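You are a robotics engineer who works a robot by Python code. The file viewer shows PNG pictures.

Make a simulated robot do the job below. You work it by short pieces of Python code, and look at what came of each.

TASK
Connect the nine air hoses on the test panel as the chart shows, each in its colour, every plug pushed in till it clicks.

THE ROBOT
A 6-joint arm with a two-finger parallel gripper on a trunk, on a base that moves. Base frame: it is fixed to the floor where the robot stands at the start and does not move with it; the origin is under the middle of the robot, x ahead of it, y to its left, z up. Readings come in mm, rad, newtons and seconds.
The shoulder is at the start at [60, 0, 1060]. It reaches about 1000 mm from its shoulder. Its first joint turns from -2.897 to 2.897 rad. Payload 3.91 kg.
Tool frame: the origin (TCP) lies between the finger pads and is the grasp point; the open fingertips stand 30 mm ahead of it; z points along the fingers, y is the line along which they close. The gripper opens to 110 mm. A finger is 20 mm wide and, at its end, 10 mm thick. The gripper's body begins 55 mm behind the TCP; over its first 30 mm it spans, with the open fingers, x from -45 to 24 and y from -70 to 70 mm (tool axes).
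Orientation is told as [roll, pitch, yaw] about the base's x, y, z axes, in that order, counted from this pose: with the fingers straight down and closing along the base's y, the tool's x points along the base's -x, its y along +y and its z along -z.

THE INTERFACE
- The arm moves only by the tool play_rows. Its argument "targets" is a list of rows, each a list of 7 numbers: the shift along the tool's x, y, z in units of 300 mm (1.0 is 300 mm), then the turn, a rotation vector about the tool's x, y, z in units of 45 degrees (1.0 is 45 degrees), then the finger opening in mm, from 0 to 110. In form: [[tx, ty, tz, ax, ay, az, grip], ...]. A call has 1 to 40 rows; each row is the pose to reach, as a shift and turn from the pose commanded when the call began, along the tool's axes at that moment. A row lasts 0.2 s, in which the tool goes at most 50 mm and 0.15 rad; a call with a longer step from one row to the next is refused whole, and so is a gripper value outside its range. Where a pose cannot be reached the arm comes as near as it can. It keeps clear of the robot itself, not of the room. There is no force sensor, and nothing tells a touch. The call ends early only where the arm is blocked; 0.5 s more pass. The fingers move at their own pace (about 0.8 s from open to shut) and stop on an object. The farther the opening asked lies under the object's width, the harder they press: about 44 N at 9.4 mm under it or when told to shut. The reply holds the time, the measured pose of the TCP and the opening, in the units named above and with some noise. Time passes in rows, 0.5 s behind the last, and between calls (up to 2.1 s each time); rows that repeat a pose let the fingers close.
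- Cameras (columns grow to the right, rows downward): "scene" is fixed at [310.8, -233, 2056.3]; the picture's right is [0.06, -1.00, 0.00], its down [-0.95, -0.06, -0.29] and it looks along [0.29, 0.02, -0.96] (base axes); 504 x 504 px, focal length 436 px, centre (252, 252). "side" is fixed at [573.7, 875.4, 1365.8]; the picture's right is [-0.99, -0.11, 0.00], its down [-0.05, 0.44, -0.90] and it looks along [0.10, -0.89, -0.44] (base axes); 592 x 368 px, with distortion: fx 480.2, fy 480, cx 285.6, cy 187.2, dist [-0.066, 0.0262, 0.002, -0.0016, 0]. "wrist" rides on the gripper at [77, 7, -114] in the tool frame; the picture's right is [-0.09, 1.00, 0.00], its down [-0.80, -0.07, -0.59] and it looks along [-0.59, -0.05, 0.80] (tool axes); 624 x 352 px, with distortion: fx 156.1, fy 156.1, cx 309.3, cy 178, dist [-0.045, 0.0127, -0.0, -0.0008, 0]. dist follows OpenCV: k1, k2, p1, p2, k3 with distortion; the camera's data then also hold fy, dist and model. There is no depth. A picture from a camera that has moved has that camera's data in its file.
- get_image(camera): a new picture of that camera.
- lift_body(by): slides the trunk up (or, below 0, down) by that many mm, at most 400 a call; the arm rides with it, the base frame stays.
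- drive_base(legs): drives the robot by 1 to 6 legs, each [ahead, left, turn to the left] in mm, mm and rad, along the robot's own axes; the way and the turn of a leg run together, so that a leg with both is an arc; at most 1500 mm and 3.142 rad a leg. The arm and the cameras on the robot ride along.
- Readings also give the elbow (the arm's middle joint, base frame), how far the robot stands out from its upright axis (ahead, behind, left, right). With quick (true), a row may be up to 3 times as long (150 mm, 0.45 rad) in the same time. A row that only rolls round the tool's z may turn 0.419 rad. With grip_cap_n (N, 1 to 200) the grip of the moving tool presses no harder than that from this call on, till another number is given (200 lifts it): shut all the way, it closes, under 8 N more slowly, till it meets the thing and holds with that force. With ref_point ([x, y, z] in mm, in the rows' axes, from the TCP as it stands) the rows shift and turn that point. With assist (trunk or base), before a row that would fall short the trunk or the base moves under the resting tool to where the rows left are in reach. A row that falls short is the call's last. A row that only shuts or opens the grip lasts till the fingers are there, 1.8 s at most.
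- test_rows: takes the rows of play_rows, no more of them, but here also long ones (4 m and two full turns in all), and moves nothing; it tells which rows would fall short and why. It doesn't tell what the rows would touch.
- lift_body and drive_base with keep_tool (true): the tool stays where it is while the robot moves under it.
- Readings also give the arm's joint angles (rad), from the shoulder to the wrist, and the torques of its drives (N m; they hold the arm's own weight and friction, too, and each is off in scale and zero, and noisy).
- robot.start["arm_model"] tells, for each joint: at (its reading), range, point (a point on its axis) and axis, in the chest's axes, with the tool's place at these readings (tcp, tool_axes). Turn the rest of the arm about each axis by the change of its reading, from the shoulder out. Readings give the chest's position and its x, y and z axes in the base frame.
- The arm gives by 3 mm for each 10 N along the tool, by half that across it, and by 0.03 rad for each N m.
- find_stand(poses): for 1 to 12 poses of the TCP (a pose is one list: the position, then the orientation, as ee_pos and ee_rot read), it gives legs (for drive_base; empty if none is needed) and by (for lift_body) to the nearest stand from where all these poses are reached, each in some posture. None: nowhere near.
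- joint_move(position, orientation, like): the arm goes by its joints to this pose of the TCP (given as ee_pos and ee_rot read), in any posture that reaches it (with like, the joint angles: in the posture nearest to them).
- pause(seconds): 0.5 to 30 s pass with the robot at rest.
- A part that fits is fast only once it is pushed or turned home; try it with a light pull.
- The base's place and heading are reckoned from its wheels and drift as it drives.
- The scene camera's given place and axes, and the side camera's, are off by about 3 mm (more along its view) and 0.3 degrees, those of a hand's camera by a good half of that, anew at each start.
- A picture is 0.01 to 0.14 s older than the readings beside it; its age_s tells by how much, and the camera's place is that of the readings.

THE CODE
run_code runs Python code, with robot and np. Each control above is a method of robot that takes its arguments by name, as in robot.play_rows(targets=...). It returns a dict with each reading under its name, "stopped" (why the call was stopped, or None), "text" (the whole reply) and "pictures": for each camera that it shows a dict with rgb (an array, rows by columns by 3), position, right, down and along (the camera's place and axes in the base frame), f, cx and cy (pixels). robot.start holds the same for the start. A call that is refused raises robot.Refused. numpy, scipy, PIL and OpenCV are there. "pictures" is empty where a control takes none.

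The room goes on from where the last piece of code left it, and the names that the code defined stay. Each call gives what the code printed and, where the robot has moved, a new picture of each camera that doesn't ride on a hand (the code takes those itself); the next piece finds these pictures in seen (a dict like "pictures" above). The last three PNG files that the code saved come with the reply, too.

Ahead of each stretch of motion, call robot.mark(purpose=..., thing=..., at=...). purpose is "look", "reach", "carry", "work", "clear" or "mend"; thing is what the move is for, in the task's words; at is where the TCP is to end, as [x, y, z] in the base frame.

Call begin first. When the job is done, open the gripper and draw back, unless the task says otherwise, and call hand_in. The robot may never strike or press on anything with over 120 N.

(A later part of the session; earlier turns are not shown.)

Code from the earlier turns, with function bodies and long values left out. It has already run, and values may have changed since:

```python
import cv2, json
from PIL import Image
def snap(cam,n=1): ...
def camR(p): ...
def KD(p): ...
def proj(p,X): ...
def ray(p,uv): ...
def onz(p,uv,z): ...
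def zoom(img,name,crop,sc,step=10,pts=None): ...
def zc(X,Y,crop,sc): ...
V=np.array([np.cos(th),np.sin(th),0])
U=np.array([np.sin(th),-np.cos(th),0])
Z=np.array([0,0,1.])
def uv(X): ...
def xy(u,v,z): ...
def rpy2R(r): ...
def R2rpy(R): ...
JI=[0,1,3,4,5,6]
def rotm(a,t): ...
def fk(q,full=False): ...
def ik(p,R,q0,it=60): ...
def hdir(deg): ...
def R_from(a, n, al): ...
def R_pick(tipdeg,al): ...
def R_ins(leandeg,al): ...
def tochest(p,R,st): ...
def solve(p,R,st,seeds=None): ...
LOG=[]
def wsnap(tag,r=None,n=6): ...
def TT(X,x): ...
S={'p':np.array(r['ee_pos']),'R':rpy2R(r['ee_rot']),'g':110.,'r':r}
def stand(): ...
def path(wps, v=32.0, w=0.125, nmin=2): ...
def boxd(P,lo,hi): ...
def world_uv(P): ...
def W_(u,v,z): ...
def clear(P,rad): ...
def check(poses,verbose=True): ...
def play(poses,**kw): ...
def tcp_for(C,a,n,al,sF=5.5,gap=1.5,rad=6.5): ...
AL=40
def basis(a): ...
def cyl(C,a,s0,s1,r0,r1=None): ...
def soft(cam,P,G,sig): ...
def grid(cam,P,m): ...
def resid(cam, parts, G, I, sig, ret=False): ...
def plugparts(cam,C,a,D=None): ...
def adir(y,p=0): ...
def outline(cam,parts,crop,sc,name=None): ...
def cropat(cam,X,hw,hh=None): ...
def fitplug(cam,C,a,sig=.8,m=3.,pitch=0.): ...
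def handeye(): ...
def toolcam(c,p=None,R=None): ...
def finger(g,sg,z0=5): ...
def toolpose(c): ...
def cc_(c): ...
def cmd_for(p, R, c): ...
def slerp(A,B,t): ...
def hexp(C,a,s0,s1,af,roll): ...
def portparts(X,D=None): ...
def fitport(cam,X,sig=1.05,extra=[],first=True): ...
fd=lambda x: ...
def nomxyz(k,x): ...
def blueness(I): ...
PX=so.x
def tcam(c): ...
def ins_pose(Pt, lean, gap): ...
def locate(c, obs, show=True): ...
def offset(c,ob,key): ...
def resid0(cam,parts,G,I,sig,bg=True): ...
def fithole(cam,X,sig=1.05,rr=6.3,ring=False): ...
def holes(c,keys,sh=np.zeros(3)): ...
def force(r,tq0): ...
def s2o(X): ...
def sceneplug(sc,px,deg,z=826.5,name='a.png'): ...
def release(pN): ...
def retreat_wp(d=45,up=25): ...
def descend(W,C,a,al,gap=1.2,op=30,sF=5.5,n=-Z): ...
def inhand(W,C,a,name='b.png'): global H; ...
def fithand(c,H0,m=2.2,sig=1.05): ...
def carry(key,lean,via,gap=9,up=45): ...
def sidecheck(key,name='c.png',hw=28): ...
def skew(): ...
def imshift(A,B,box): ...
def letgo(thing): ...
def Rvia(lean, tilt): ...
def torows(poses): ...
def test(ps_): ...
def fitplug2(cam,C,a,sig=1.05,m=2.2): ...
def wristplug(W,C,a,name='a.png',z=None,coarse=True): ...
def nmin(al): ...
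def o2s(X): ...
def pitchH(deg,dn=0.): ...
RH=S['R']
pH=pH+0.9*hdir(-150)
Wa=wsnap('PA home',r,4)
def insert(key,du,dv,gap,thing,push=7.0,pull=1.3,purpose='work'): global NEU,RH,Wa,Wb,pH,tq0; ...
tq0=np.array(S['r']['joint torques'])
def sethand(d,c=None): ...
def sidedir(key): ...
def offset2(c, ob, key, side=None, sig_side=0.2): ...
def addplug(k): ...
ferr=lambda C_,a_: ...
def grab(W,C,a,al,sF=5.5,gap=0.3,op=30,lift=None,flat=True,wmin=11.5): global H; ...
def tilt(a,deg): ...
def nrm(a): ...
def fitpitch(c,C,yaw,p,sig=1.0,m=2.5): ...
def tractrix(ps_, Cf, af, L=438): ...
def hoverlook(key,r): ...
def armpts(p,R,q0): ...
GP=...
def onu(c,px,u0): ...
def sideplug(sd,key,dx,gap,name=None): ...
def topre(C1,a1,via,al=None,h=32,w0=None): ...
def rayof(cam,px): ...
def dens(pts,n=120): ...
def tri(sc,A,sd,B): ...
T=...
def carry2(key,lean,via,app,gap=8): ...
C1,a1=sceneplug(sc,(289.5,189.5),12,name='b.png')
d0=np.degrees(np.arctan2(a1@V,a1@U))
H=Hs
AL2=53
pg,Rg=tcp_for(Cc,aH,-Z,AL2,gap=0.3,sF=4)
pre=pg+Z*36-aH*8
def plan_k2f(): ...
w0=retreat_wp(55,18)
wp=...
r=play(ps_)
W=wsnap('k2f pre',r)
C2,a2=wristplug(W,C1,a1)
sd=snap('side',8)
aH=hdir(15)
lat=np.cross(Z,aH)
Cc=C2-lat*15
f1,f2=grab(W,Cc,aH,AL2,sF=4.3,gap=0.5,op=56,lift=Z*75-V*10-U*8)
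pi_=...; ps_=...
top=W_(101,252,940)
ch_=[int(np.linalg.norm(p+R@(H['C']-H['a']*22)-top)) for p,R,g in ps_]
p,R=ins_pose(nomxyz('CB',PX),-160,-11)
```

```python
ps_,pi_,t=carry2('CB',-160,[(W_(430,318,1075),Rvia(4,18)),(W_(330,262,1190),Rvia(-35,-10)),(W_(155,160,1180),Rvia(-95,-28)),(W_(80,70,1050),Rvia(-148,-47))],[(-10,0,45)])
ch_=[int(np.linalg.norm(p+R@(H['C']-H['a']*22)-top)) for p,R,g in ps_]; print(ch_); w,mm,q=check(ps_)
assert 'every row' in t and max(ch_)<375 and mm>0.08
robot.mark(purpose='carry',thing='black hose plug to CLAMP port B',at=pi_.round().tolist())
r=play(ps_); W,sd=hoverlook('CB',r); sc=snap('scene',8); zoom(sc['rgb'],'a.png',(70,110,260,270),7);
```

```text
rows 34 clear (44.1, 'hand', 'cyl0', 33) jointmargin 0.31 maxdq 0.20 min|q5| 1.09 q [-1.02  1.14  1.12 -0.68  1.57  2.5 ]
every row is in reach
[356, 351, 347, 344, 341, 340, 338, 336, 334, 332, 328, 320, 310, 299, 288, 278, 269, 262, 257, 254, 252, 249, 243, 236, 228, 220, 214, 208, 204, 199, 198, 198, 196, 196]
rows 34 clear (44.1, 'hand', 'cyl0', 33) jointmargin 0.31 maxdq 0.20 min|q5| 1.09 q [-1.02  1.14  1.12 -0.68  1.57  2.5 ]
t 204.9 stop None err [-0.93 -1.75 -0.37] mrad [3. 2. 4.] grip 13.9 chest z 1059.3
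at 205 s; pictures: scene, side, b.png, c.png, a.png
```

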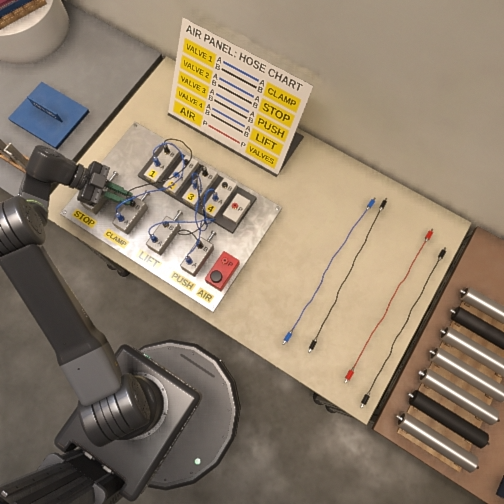

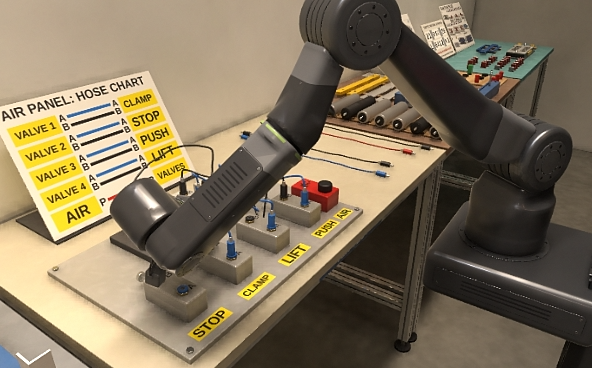

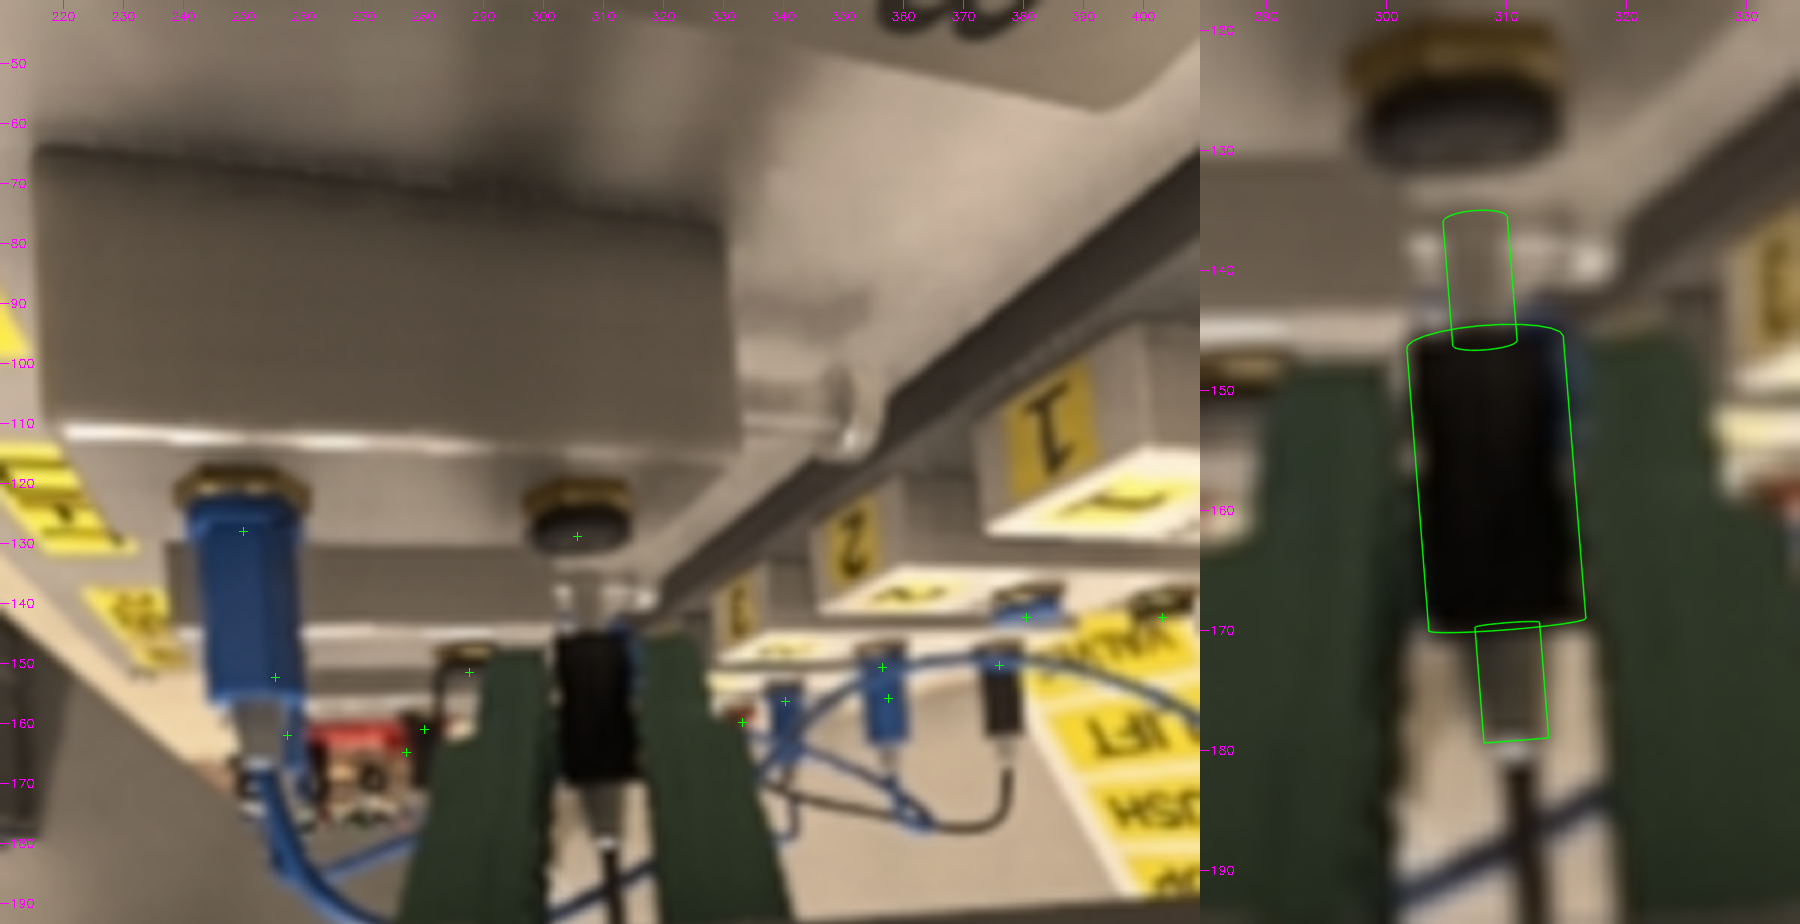

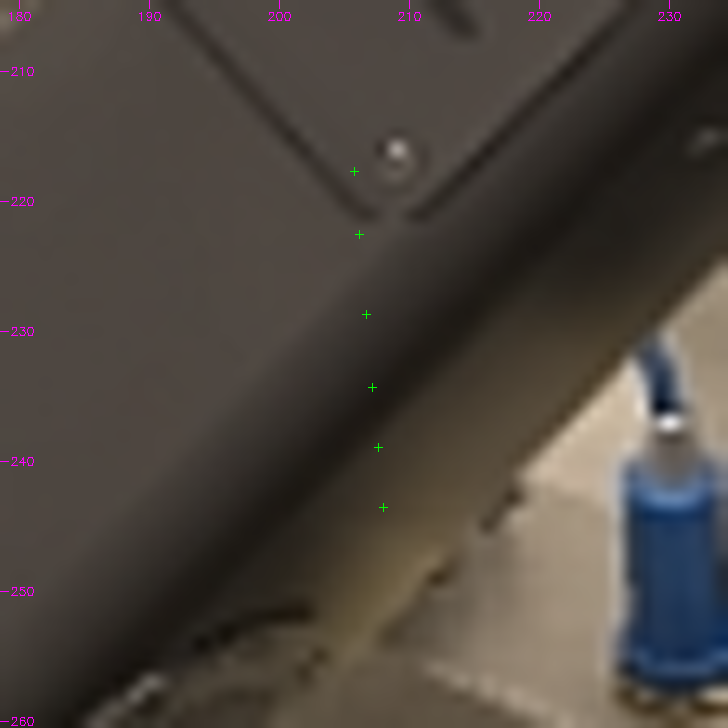

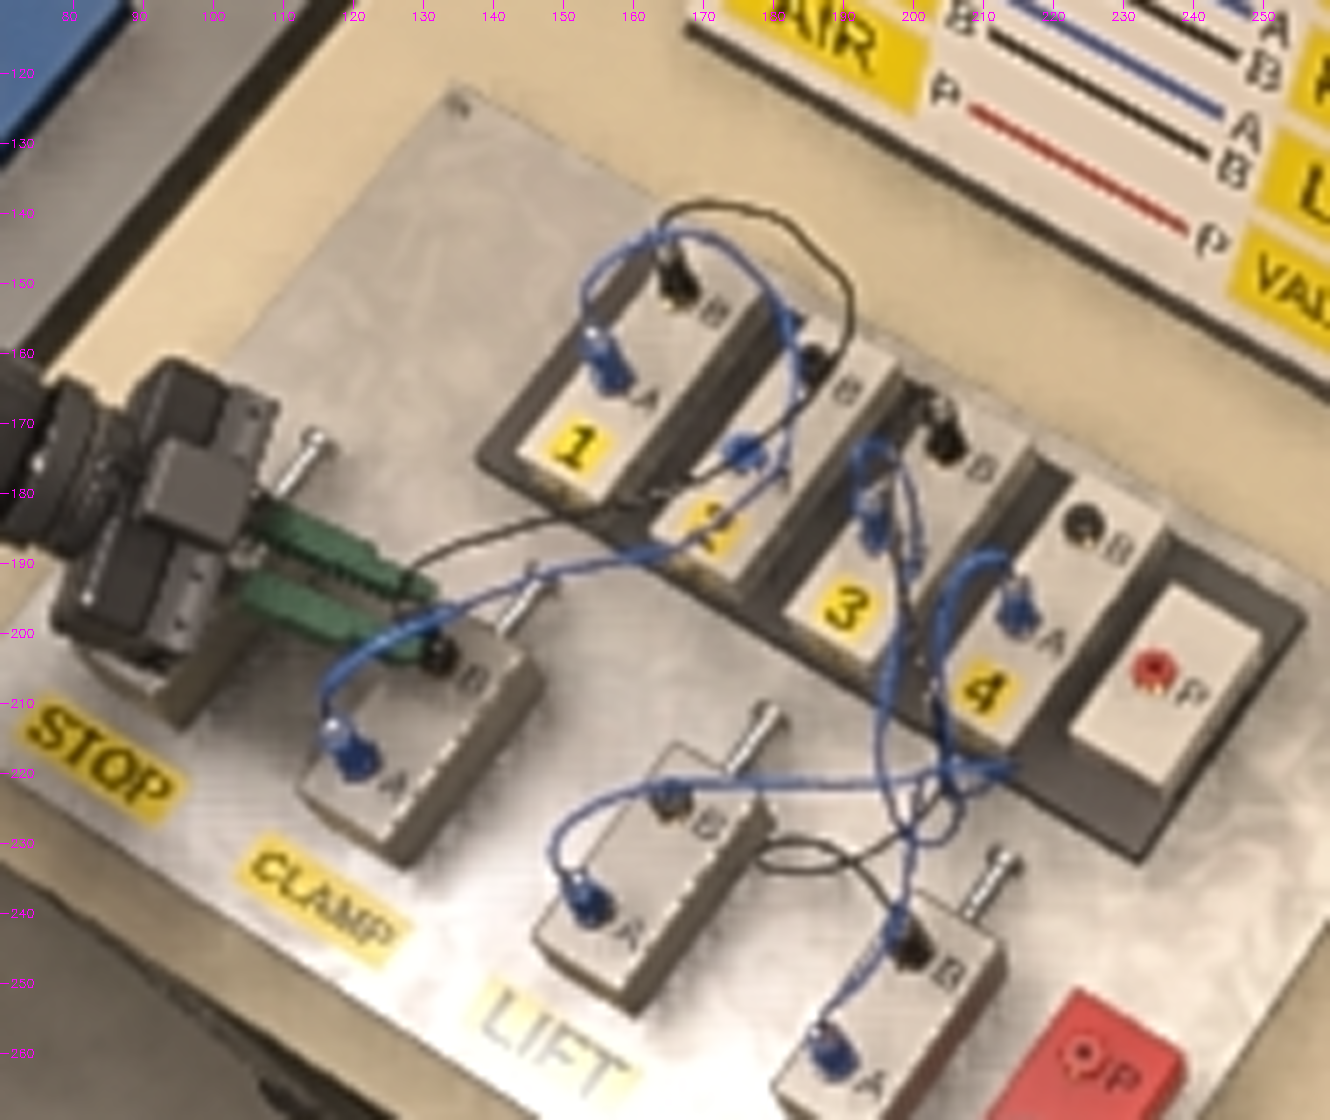

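```python
W=wsnap('CB hover',S['r'],16); c=cc_(W)
ob={'CB':((306.2,129.2),.3),'CA':((250.2,128.3),.45),'2A':((381.0,141.5),.5),'2B':((403.5,141.3),.7)}
d=offset2(W,ob,'CB')
def portparts(k,sh): X=nomxyz(k,PX)+sh; return [cyl(X,Z,-4.6,0,8.8),cyl(X,Z,-.01,0,3.2),cyl(X,Z,-9,-4.6,10.)]
pp=portparts('CB',np.zeros(3))+portparts('CA',np.zeros(3))
X=nomxyz('CA',PX); pp+=[cyl(X+Z*12.4,-Z,-12.25,12.25,6.8),ferr(X+Z*12.4,-Z)]
Image.fromarray(np.vstack([zoom(cv2.convertScaleAbs(W['rgb'],alpha=1.8),None,(232,110,332,150),14),outline(dict(c,rgb=cv2.convertScaleAbs(W['rgb'],alpha=1.8)),pp,(232,110,332,175),14)])).save('a.png')
print('tool est',toolpose(W)[0]-S['p'])
```

```text
x [ 0.2  -0.    0.75 -4.03 -2.22 -1.6   0.  ] res [-0.2 -0.5  0.3  0.1 -0.2  0.9  0.1  1. ] 0.0
port - tip: u 0.46 v -0.67 z -7.29  side px 0.44
tool est [ 1.08  0.12 -0.47]
at 205 s; pictures: a.png
```

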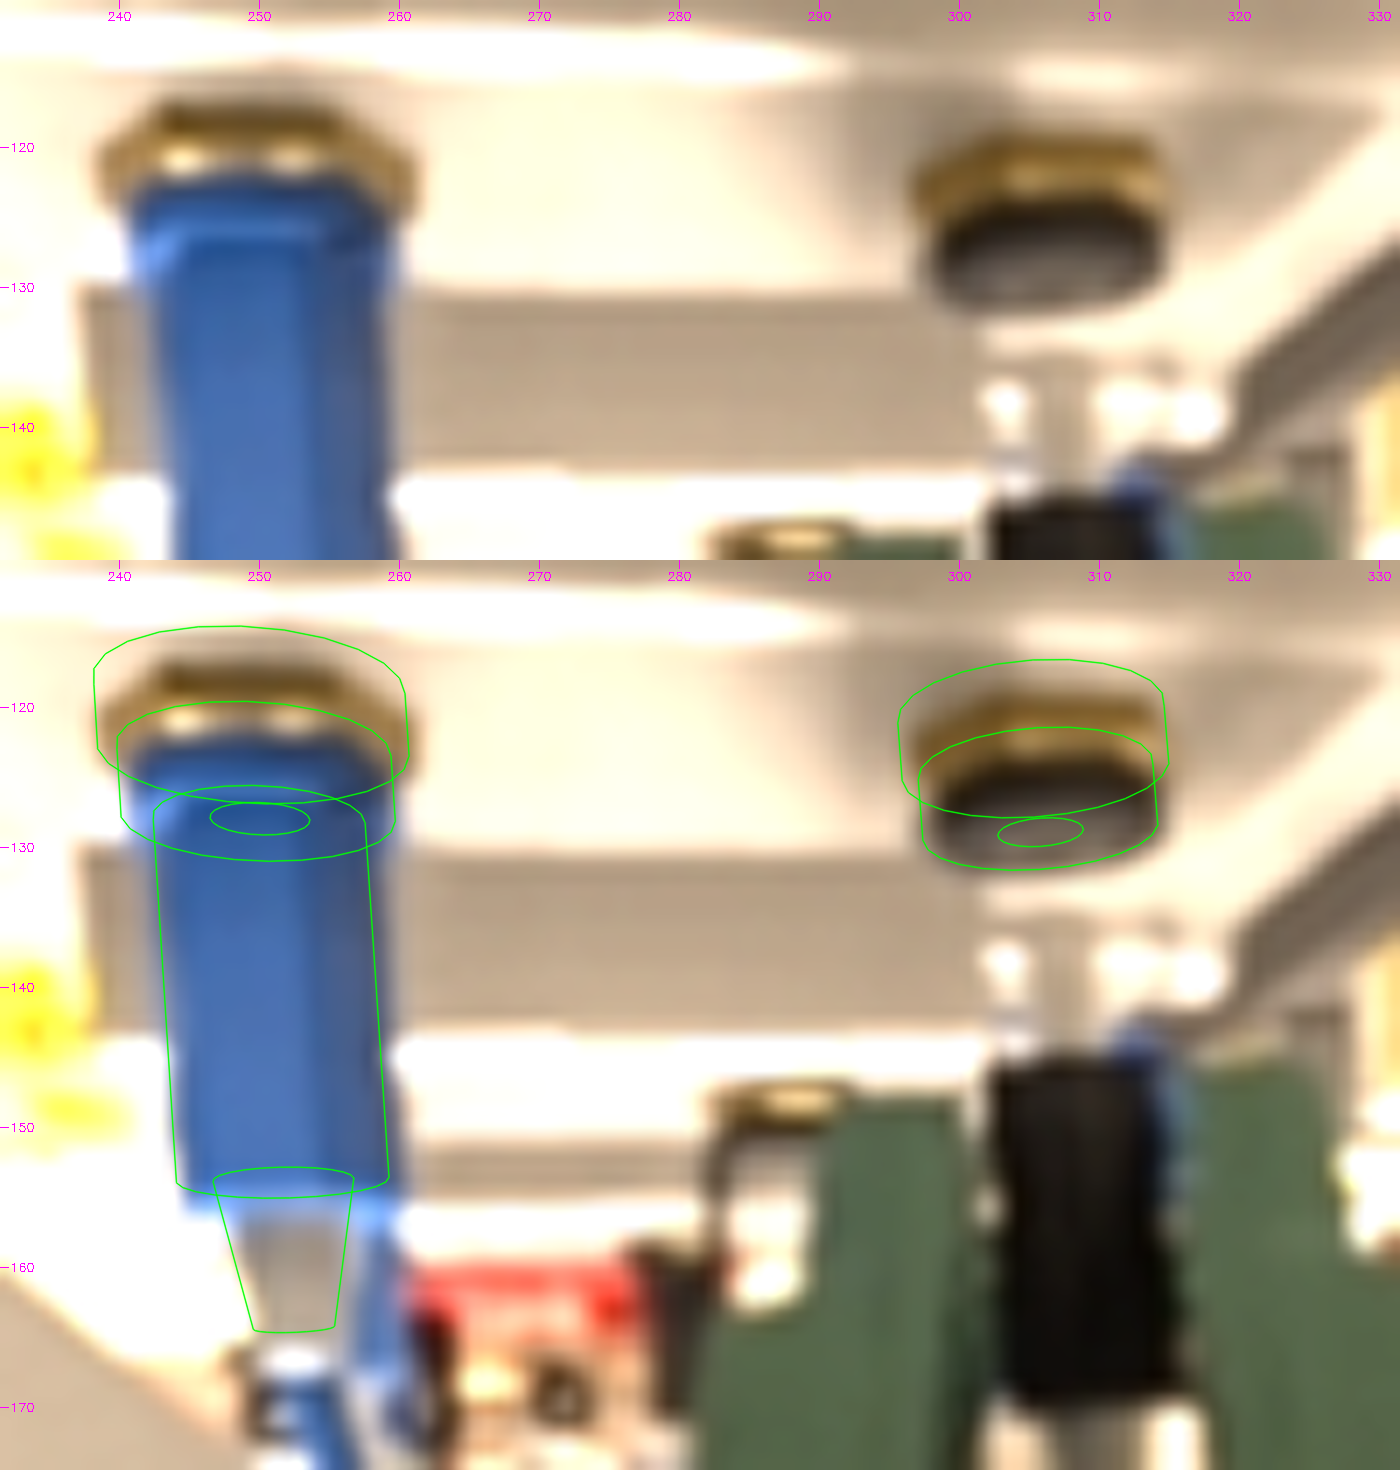

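```python
ok=insert('CB',0.9,-0.5,7.0,'black hose plug in CLAMP port B',push=7.5,pull=2.6); print(ok)
```

```text
t 206.0 stop None err [ 0.24 -0.5   1.93] mrad [-3. -2.  6.] grip 13.9 chest z 1059.4
entering 9.6 N give 2.3
t 206.8 stop None err [0.44 1.4  9.73] mrad [-18.  -5.   6.] grip 13.9 chest z 1060.0
push 35.3 N give 10.1 [-0.45, -19.85, -0.04, -2.22, 3.07, -2.56, 0.02]
depth not as expected, no pull
False
at 207 s; pictures: scene, side, a.png, c.png
```

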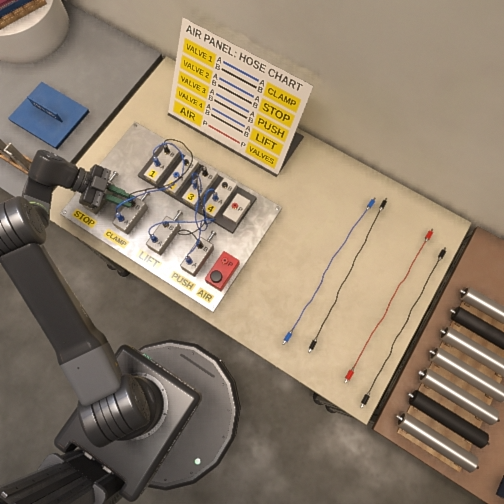

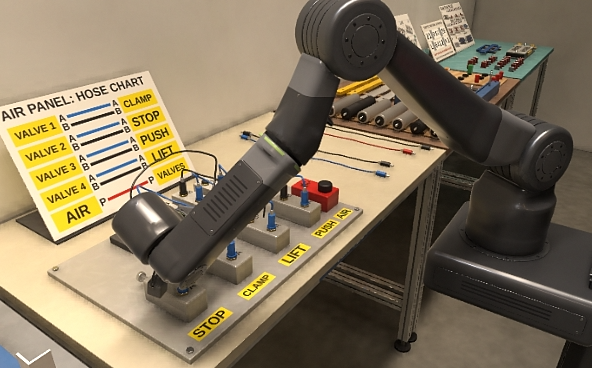

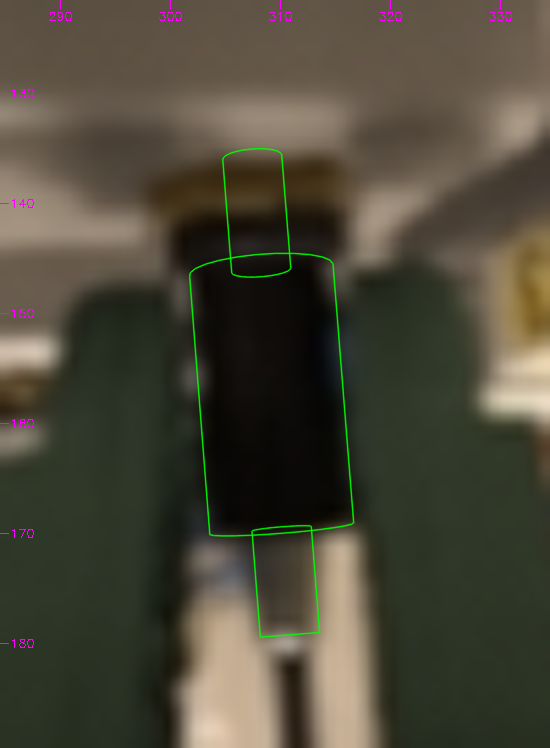

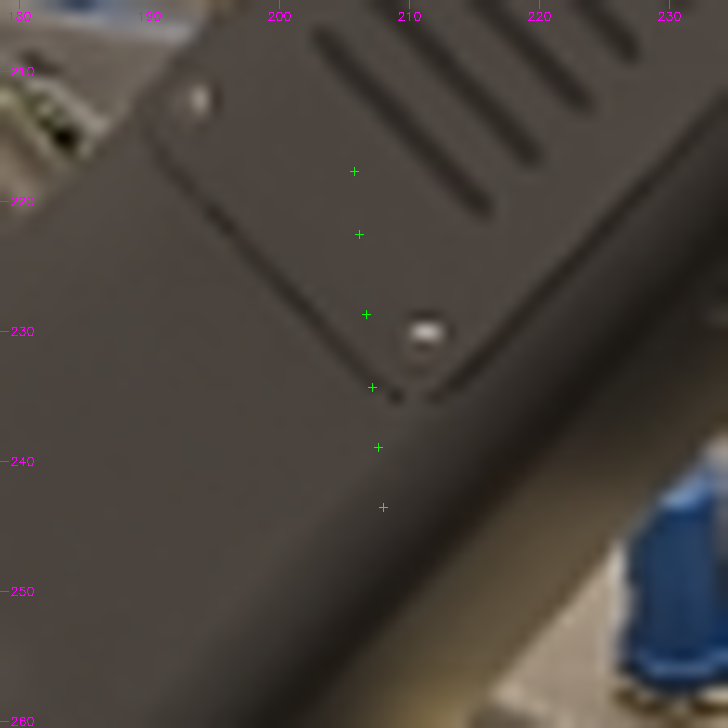

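```python
NEU=16.1; e0=-0.37
r=play([(pH-Z*(NEU+2),RH,0),(pH-Z*(NEU-2.2),RH,0)]); F2=force(r,tq0); Wb=wsnap('CB pull',r,4)
print('pull %.1f N'%F2,'give %.1f'%(r['ee_pos'][2]-S['p'][2]-e0),r['joint torques'],'port shift px',imshift(Wa,Wb,(296,126,320,143)))
Image.fromarray(np.hstack([zoom(cv2.convertScaleAbs(l['rgb'],alpha=2.0),None,(285,122,335,190),11) for l in([l for l in LOG if l['tag']=='CA home'][-1],Wa,Wb)])).save('a.png')
sc=snap('scene',8); C1,a1=sceneplug(sc,(287.5,337),-92,name='b.png'); Cfar,afar=sceneplug(sc,(370.5,203.5),88,name='c.png')
```

```text
t 207.6 stop None err [ 0.24  0.7  -1.57] mrad [4. 0. 3.] grip 13.9 chest z 1059.6
pull -2.8 N give -1.2 [1.0, -40.22, -0.04, -6.53, -1.13, 1.42, -0.11] port shift px (0.0, -0.38, 0.99)
scene plug uv [702.33 -25.86 826.5 ] dir -90.5 e 10.1
scene plug uv [710.06 453.53 826.5 ] dir 87.1 e 8.2
at 208 s; pictures: scene, side, a.png, b.png, c.png
```

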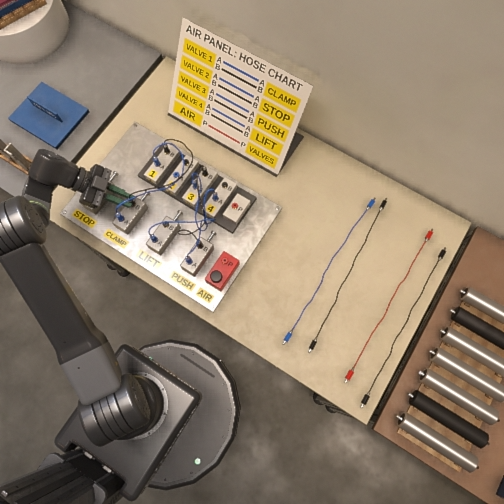

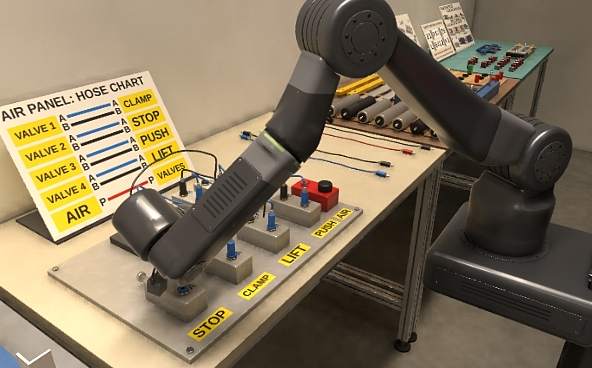

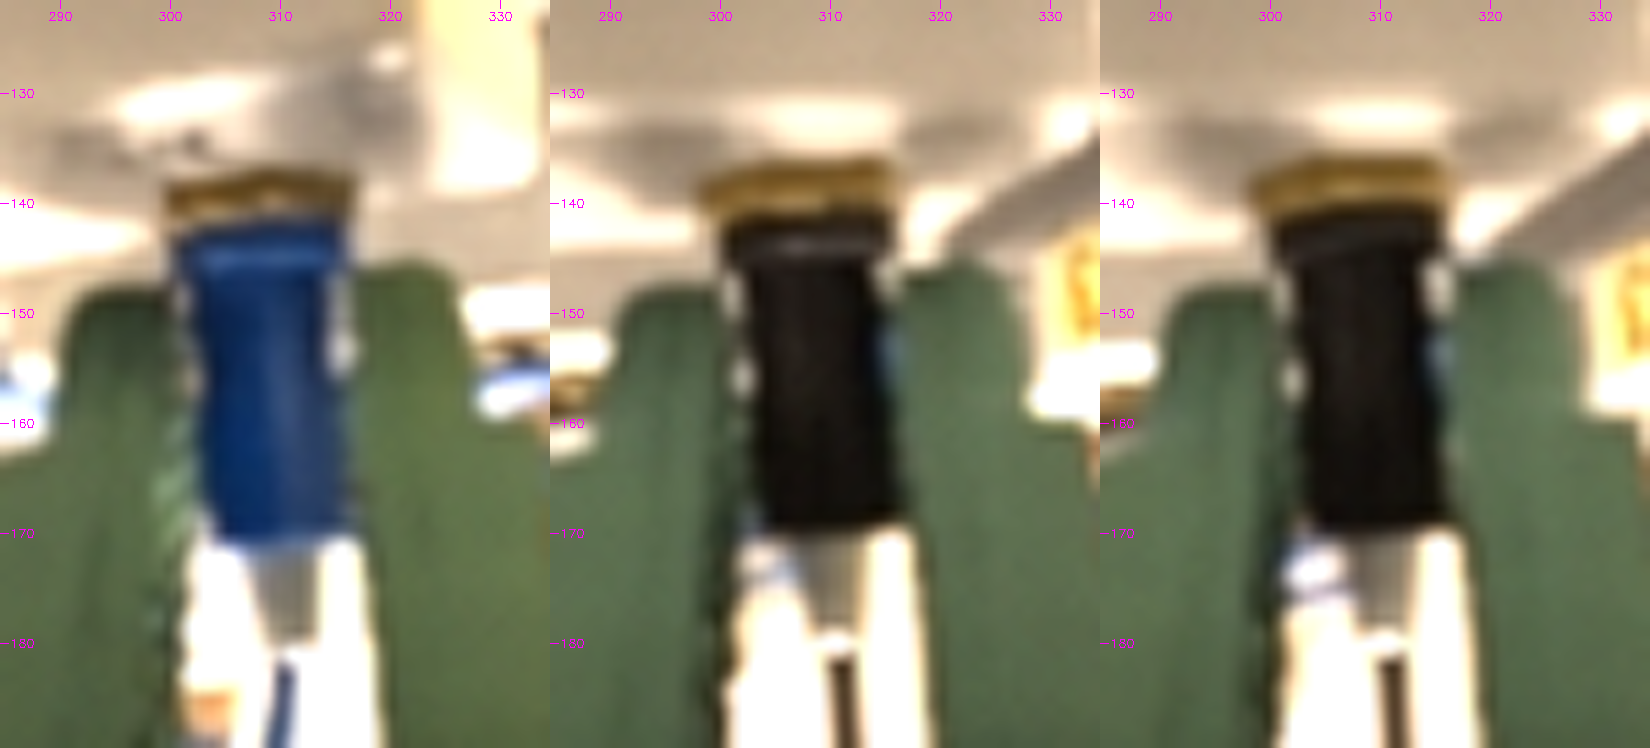

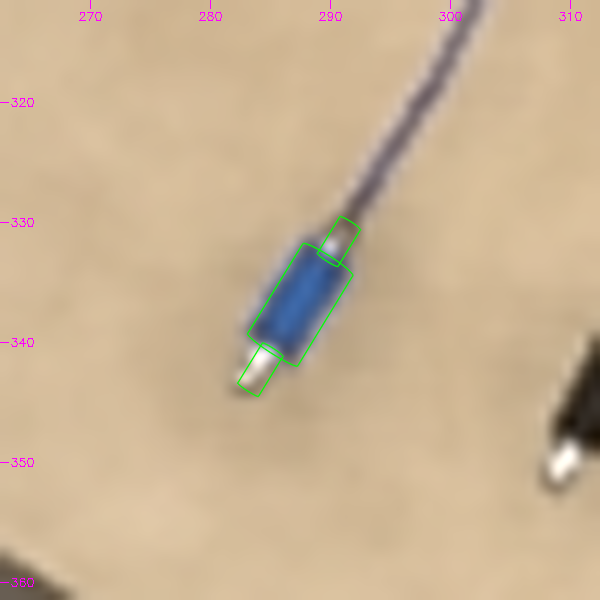

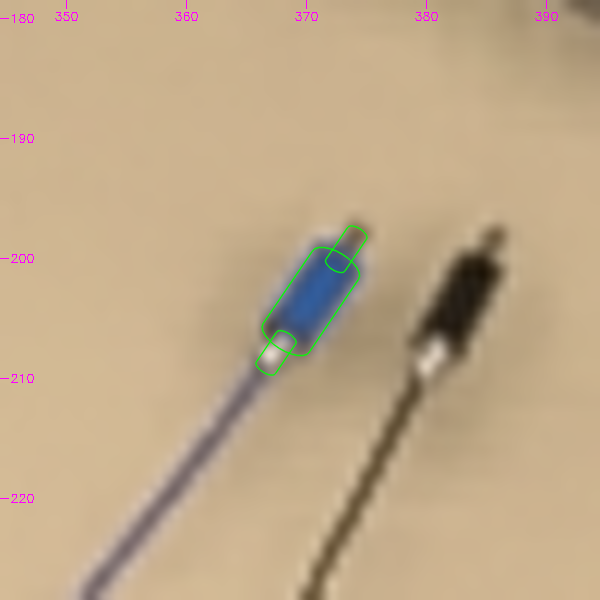

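```python
addplug('CB')
letgo('black hose plug in CLAMP port B')
ps_,pg,ok=topre(C1,a1,[(W_(110,-10,1060),0.18),(W_(440,-10,1065),0.65)],w0=retreat_wp(40,30)); assert ok
robot.mark(purpose='reach',thing='near plug of the last blue hose',at=pg.round().tolist())
r=play(ps_); W=wsnap('b3n pre',r); C2,a2=wristplug(W,C1,a1)
sd=snap('side',8); zoom(sd['rgb'],'c.png',(110,130,340,290),6); sc=snap('scene',8); zoom(sc['rgb'],'b.png',(80,120,260,290),6);
```

```text
t 208.6 stop None err [-0.26 -1.   -0.57] mrad [ 3.  2. -5.] grip 31.9 chest z 1059.9
rows 30 clear (47.9, 'hand', 'cyl0', 0) jointmargin 0.32 maxdq 0.15 min|q5| 1.34 q [ 0.32  1.13  1.23 -0.23  1.63 -0.21]
every row is in reach
t 215.5 stop None err [-2.09 -2.09 -0.74] mrad [-2.  3.  6.] grip 30.0 chest z 1060.9
wrist plug [700.38 -25.01 824.4 ] moved [0.03 3.17 0.  ] dir -90.5 (was -90.3) e 13.9
cam-cmd [-1.22 -0.32  0.46] ee-cmd [-2.09 -2.09 -0.74]
at 216 s; pictures: scene, side, a.png, c.png, b.png
```

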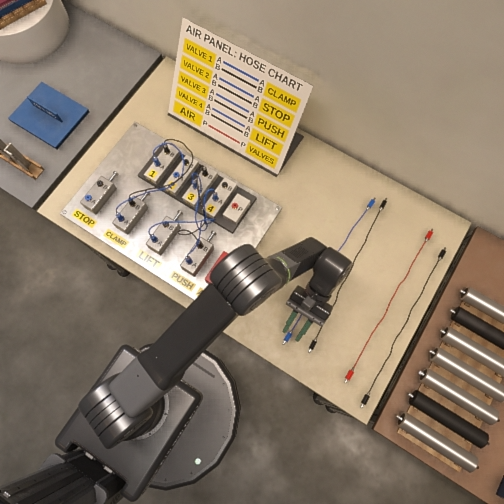

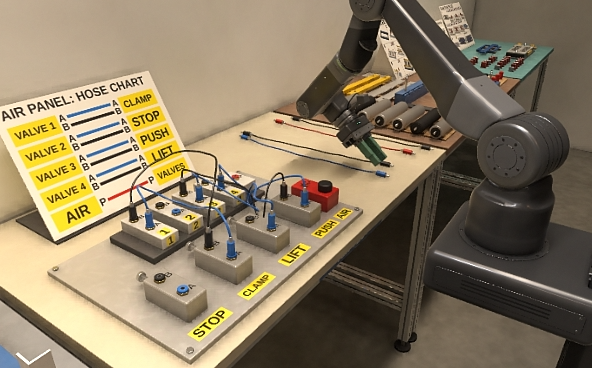

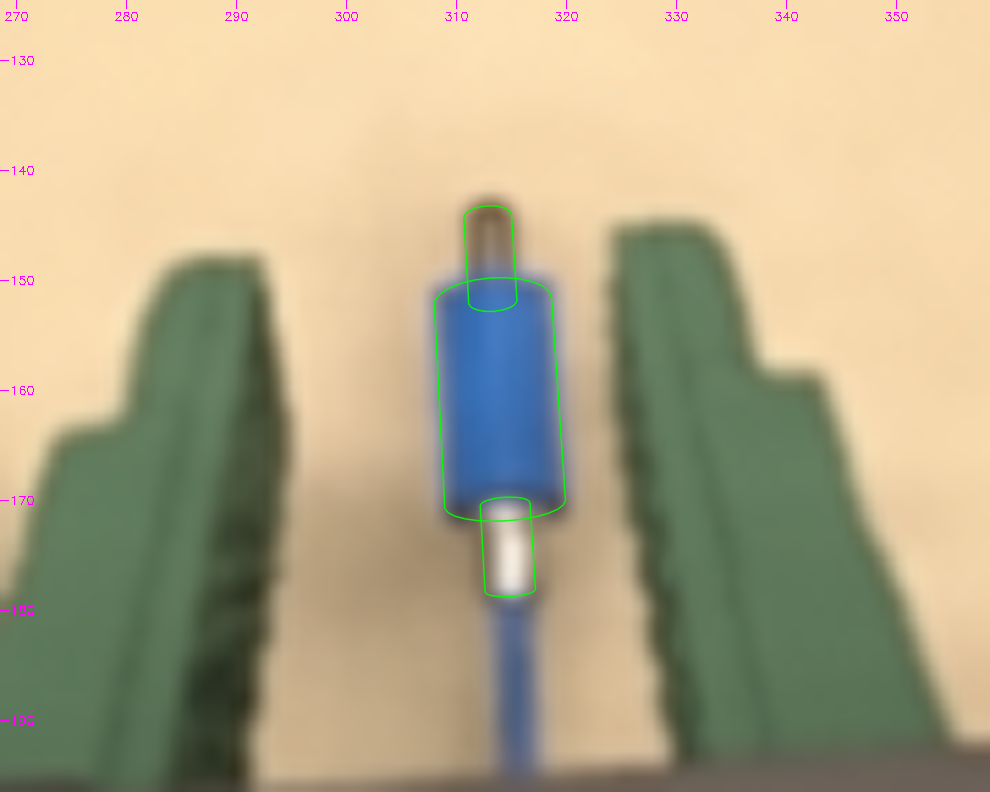

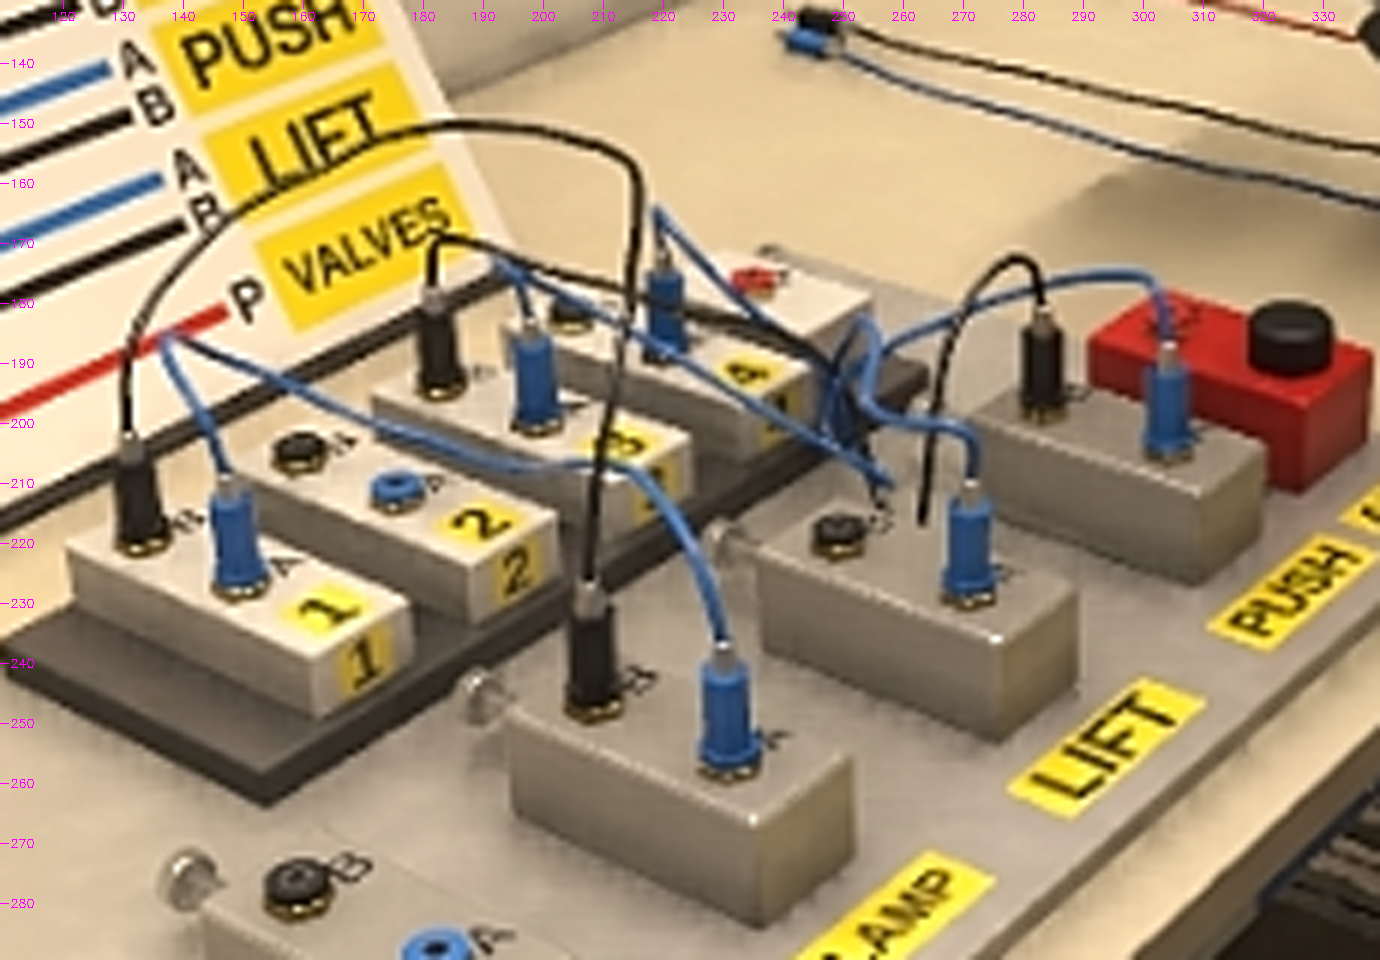

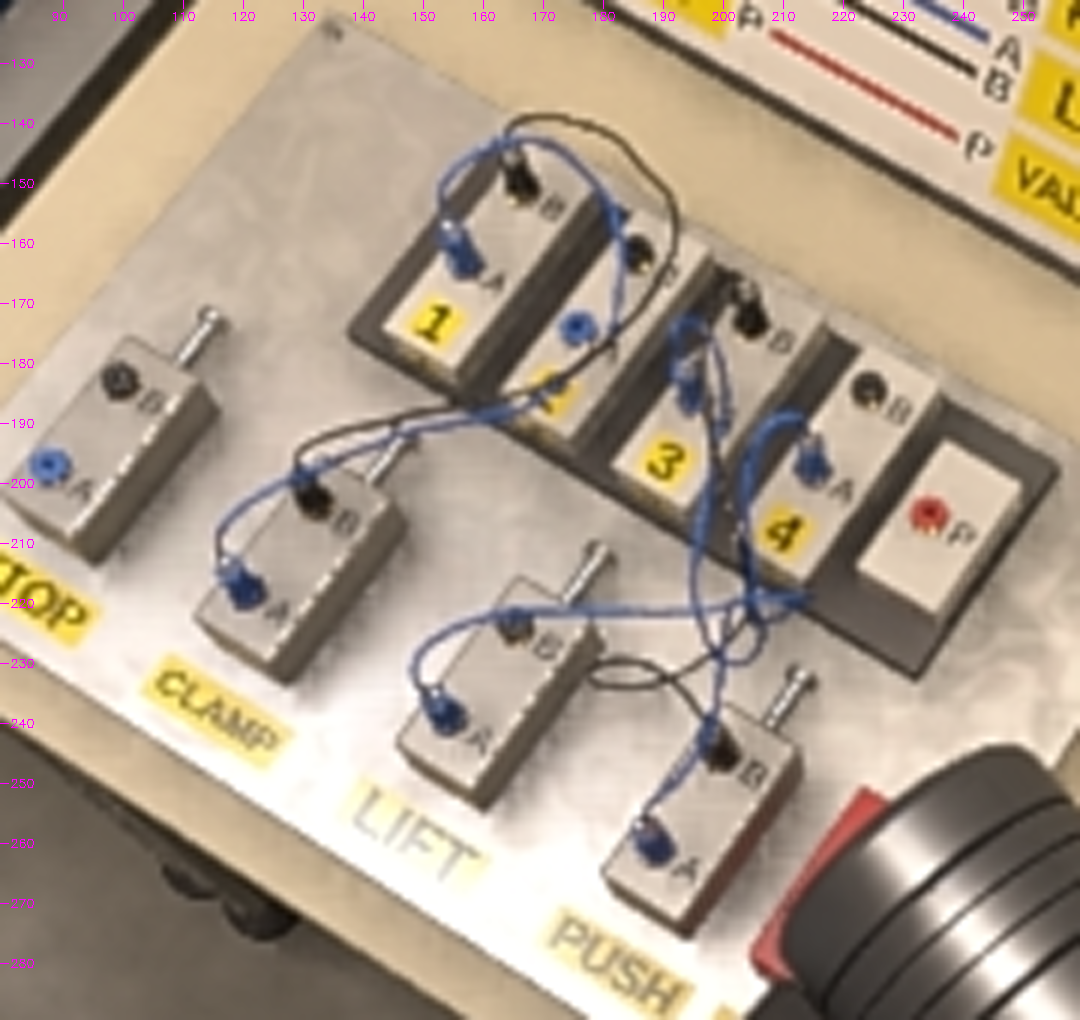

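```python
Tk=tri(sc,[(164.3,145),(164,141),(170,138.5),(180,141),(188,148),(192,157),(189,168),(180,178),(168,184),(155,187.5),(142,190),(133,192.5),(129,196),(129.3,198)],sd,[(130.7,201),(131,188),(137,176),(150,164),(170,154),(188,150),(205,152),(214,157),(215.5,166),(214,183),(211,200),(208,217),(207.5,226)])
print(Tk[::7].round())
f1,f2=grab(W,C2,a2,AL,sF=5.5,gap=0.3,op=30,lift=Z*60-V*8)
H0={k:v.copy() for k,v in H.items()}; sethand((f1+f2)/2); print(world_uv(S['p']))
```

```text
[[101. 252. 918.   1.]
 [106. 251. 940.   0.]
 [124. 264. 950.   2.]
 [146. 267. 959.   0.]
 [168. 265. 967.   0.]
 [187. 258. 975.   1.]
 [207. 248. 980.   0.]
 [225. 234. 984.   0.]
 [236. 212. 989.   1.]
 [241. 191. 991.   0.]
 [240. 169. 994.   1.]
 [234. 150. 996.   0.]
 [225. 133. 997.   1.]
 [213. 118. 996.   0.]
 [199. 104. 994.   1.]
 [185.  91. 993.   0.]
 [170.  79. 990.   0.]
 [153.  66. 981.   0.]
 [140.  60. 967.   0.]
 [130.  58. 950.   0.]
 [124.  57. 931.   1.]]
rows 3 clear (29.4, 'hand', 'table', 2) jointmargin 0.41 maxdq 0.03 min|q5| 1.56 q [ 0.31  1.17  1.26 -0.23  1.56 -0.19]
t 216.5 stop None err [-1.68 -1.62  0.86] mrad [1. 1. 4.] grip 30.0 chest z 1060.9
t 217.2 stop None err [-1.18 -1.62  1.06] mrad [3. 1. 4.] grip 14.2 chest z 1060.9
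n raw 20.9 min 19.6 s 17.5 [0.25, -36.76, -0.08, -5.28, -0.81, 0.8, -0.04]
t 218.5 stop None err [-0.78 -1.78 -1.24] mrad [3. 1. 0.] grip 14.2 chest z 1060.9
tip fit closed (array([0.11, 1.59]), np.float64(10.772959844703339)) lifted (array([0.08, 1.5 ]), np.float64(13.232537250526072))
tip y -0.11 rear y -0.27 skew 0.2 deg {'a': array([0.64, 0.  , 0.77]), 'C': array([-3.79, -0.18, 28.  ])}
[[699.69 -14.61 905.25]]
at 218 s; pictures: scene, side, a.png
```

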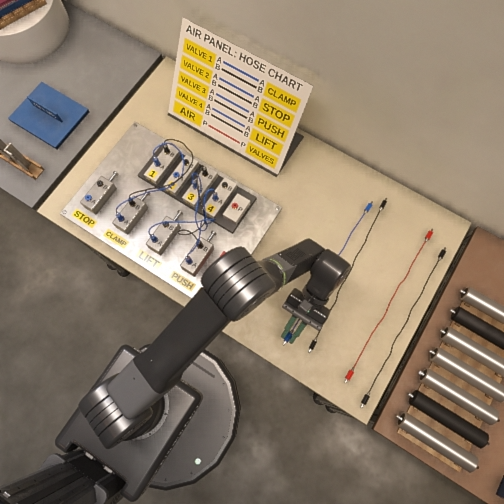

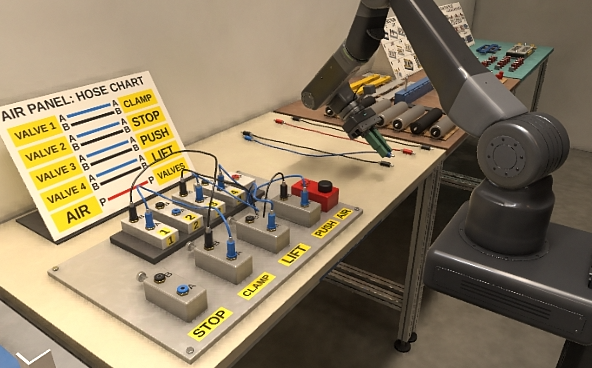

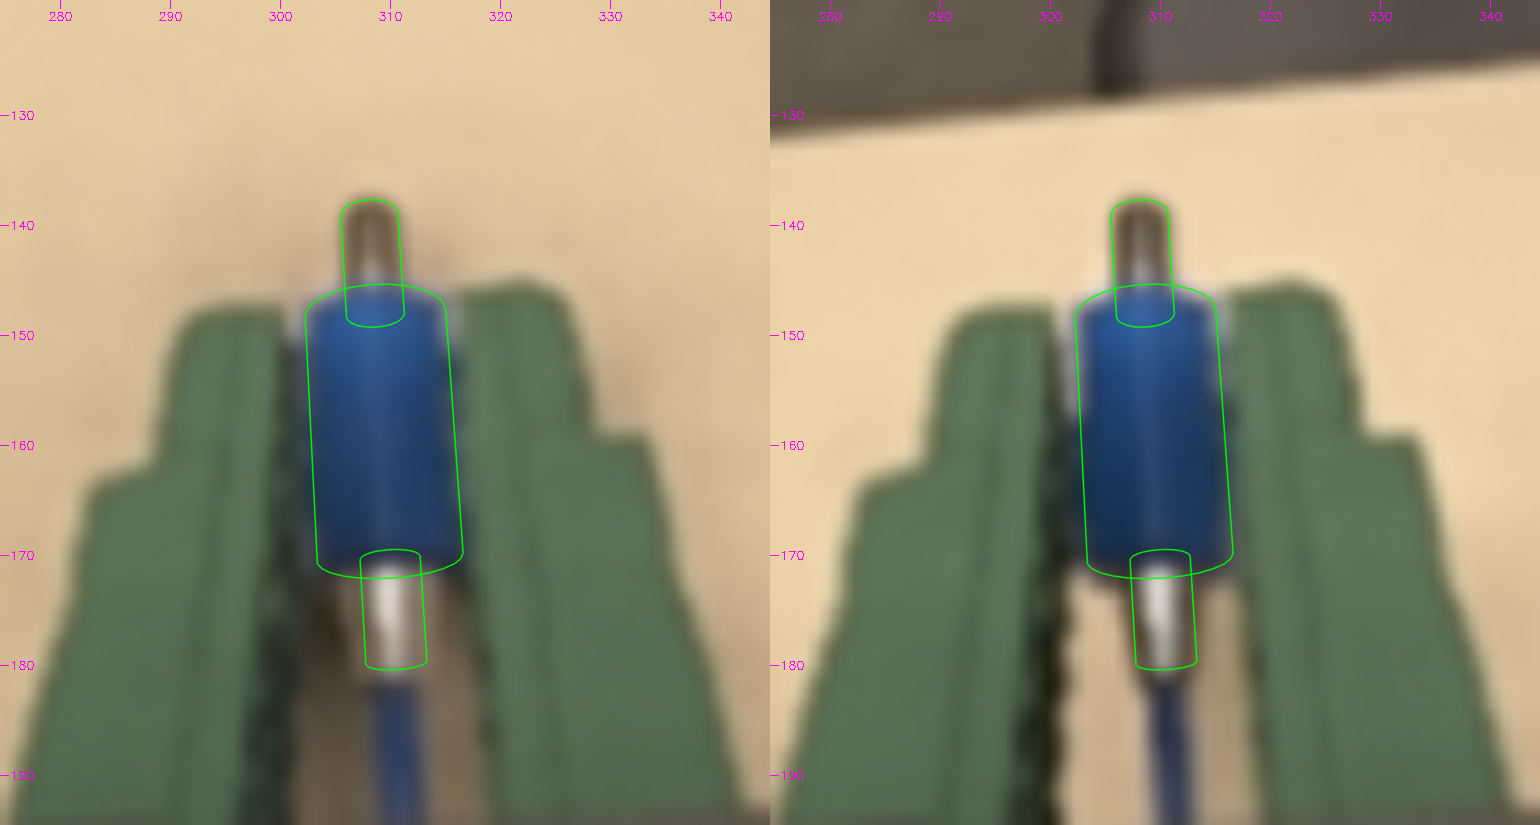

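```python
H['C']=H['C']-H['a']*0.6
sc=snap('scene',8); Cfar,afar=sceneplug(sc,(367.5,208),87,name=None)
HOSE={'k2':np.array([W_(*p[:3]) for p in Tk]),'b2':np.array([W_(*p[:3]) for p in T])}
FP=np.array([[x,y,z] for x in(-10,0,10) for y in(-20,-8,8,20) for z in np.linspace(30,-55,9)])
def hoseclear(poses,held=True):
    q=np.array(S['r']['joint angles'])[JI]; out={}
    for i,(p,R,g) in enumerate(poses):
        q,A=armpts(p,R,q); G=np.vstack([GP,FP]+([[H['C']+H['a']*s for s in(0,12,23)]] if held else []))@R.T+p
        for k,Hs_ in HOSE.items():
            for nm,Pp,rad in(('hand',G,0),('arm',A,48)):
                D=np.linalg.norm(Pp[:,None]-Hs_[None],axis=2); d=D.min()-rad
                if d<out.get((k,nm),(1e9,))[0]: out[k,nm]=(round(float(d)),i,world_uv(Hs_[D.min(0).argmin()])[0].round().tolist())
    for k,v in out.items(): print(k,v)
ps_,pi_,t=carry2('2A',-150,[(W_(610,45,1015),0.25),(W_(430,125,1075),0.6),(W_(235,185,1065),0.93)],[(3,2,85),(0,0,40)])
print(tractrix(ps_,Cfar,afar,L=420).round()[::3],tractrix(ps_,Cfar,afar,L=420).round()[-1]); hoseclear(ps_); print(len(ps_))
p,R=ins_pose(nomxyz('2A',PX),-150,-11); print(clear(GP@R.T+p,0)); hoseclear(ps_[-1:]+[(p,R,0)])
```

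```text
scene plug uv [708.94 437.64 826.5 ] dir 86.5 e 8.4
rows 25 clear (29.0, 'hand', 'p1A', 24) jointmargin 0.38 maxdq 0.14 min|q5| 1.26 q [-0.76  1.13  1.03 -0.71  1.28  2.13]
every row is in reach
[[707. 427.  88.   4.]
 [707. 427.  88.  17.]
 [707. 427.  88.  14.]
 [703. 413.  75.  -1.]
 [678. 374.  51.  -2.]
 [627. 334.  33.  -2.]
 [558. 302.  21.  -2.]
 [534. 294.  18.   9.]
 [534. 294.  18.  37.]] [534. 294.  18.  37.]
('k2', 'hand') (28, 18, [239.0, 200.0, 990.0])
('k2', 'arm') (76, 24, [158.0, 70.0, 984.0])
('b2', 'hand') (18, 24, [187.0, 173.0, 889.0])
('b2', 'arm') (66, 24, [99.0, 212.0, 944.0])
25
(np.float64(10.60362831077969), 'p1A')
('k2', 'hand') (24, 1, [109.0, 254.0, 945.0])
('k2', 'arm') (69, 1, [153.0, 66.0, 981.0])
('b2', 'hand') (5, 1, [99.0, 216.0, 945.0])
('b2', 'arm') (52, 1, [99.0, 212.0, 944.0])
at 218 s; pictures: scene, side
```

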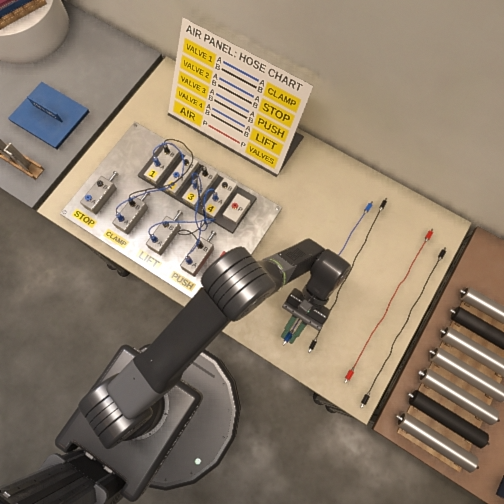

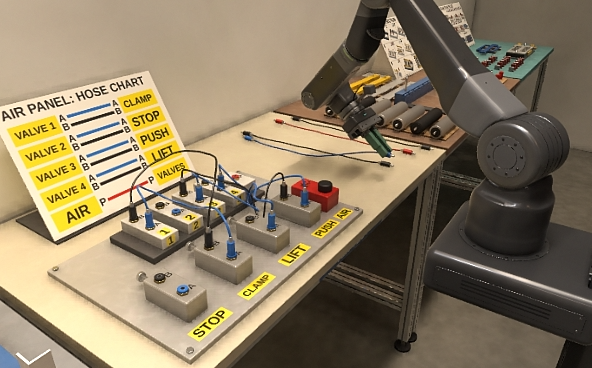

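```python
ps_,pi_,t=carry2('2A',-150,[(W_(615,70,1010),0.25),(W_(430,170,1068),0.6),(W_(235,198,1058),0.93)],[(4,2,82),(0,0,40)])
print(tractrix(ps_,Cfar,afar,L=420).round()[-1]); hoseclear(ps_); assert 'every row' in t
robot.mark(purpose='carry',thing='blue hose plug to VALVE 2 port A',at=pi_.round().tolist())
r=play(ps_); W,sd=hoverlook('2A',r); sc=snap('scene',8); zoom(sc['rgb'],'a.png',(130,120,330,260),7);
```

```text
rows 25 clear (29.0, 'hand', 'p1A', 24) jointmargin 0.37 maxdq 0.14 min|q5| 1.28 q [-0.76  1.13  1.03 -0.71  1.28  2.13]
every row is in reach
[534. 315.  20.  32.]
('k2', 'hand') (22, 18, [239.0, 203.0, 990.0])
('k2', 'arm') (76, 24, [158.0, 70.0, 984.0])
('b2', 'hand') (18, 24, [187.0, 173.0, 889.0])
('b2', 'arm') (66, 24, [99.0, 212.0, 944.0])
t 224.5 stop None err [ 0.97 -1.1   0.82] mrad [-0.  2.  6.] grip 14.2 chest z 1060.0
at 225 s; pictures: scene, side, b.png, c.png, a.png
```

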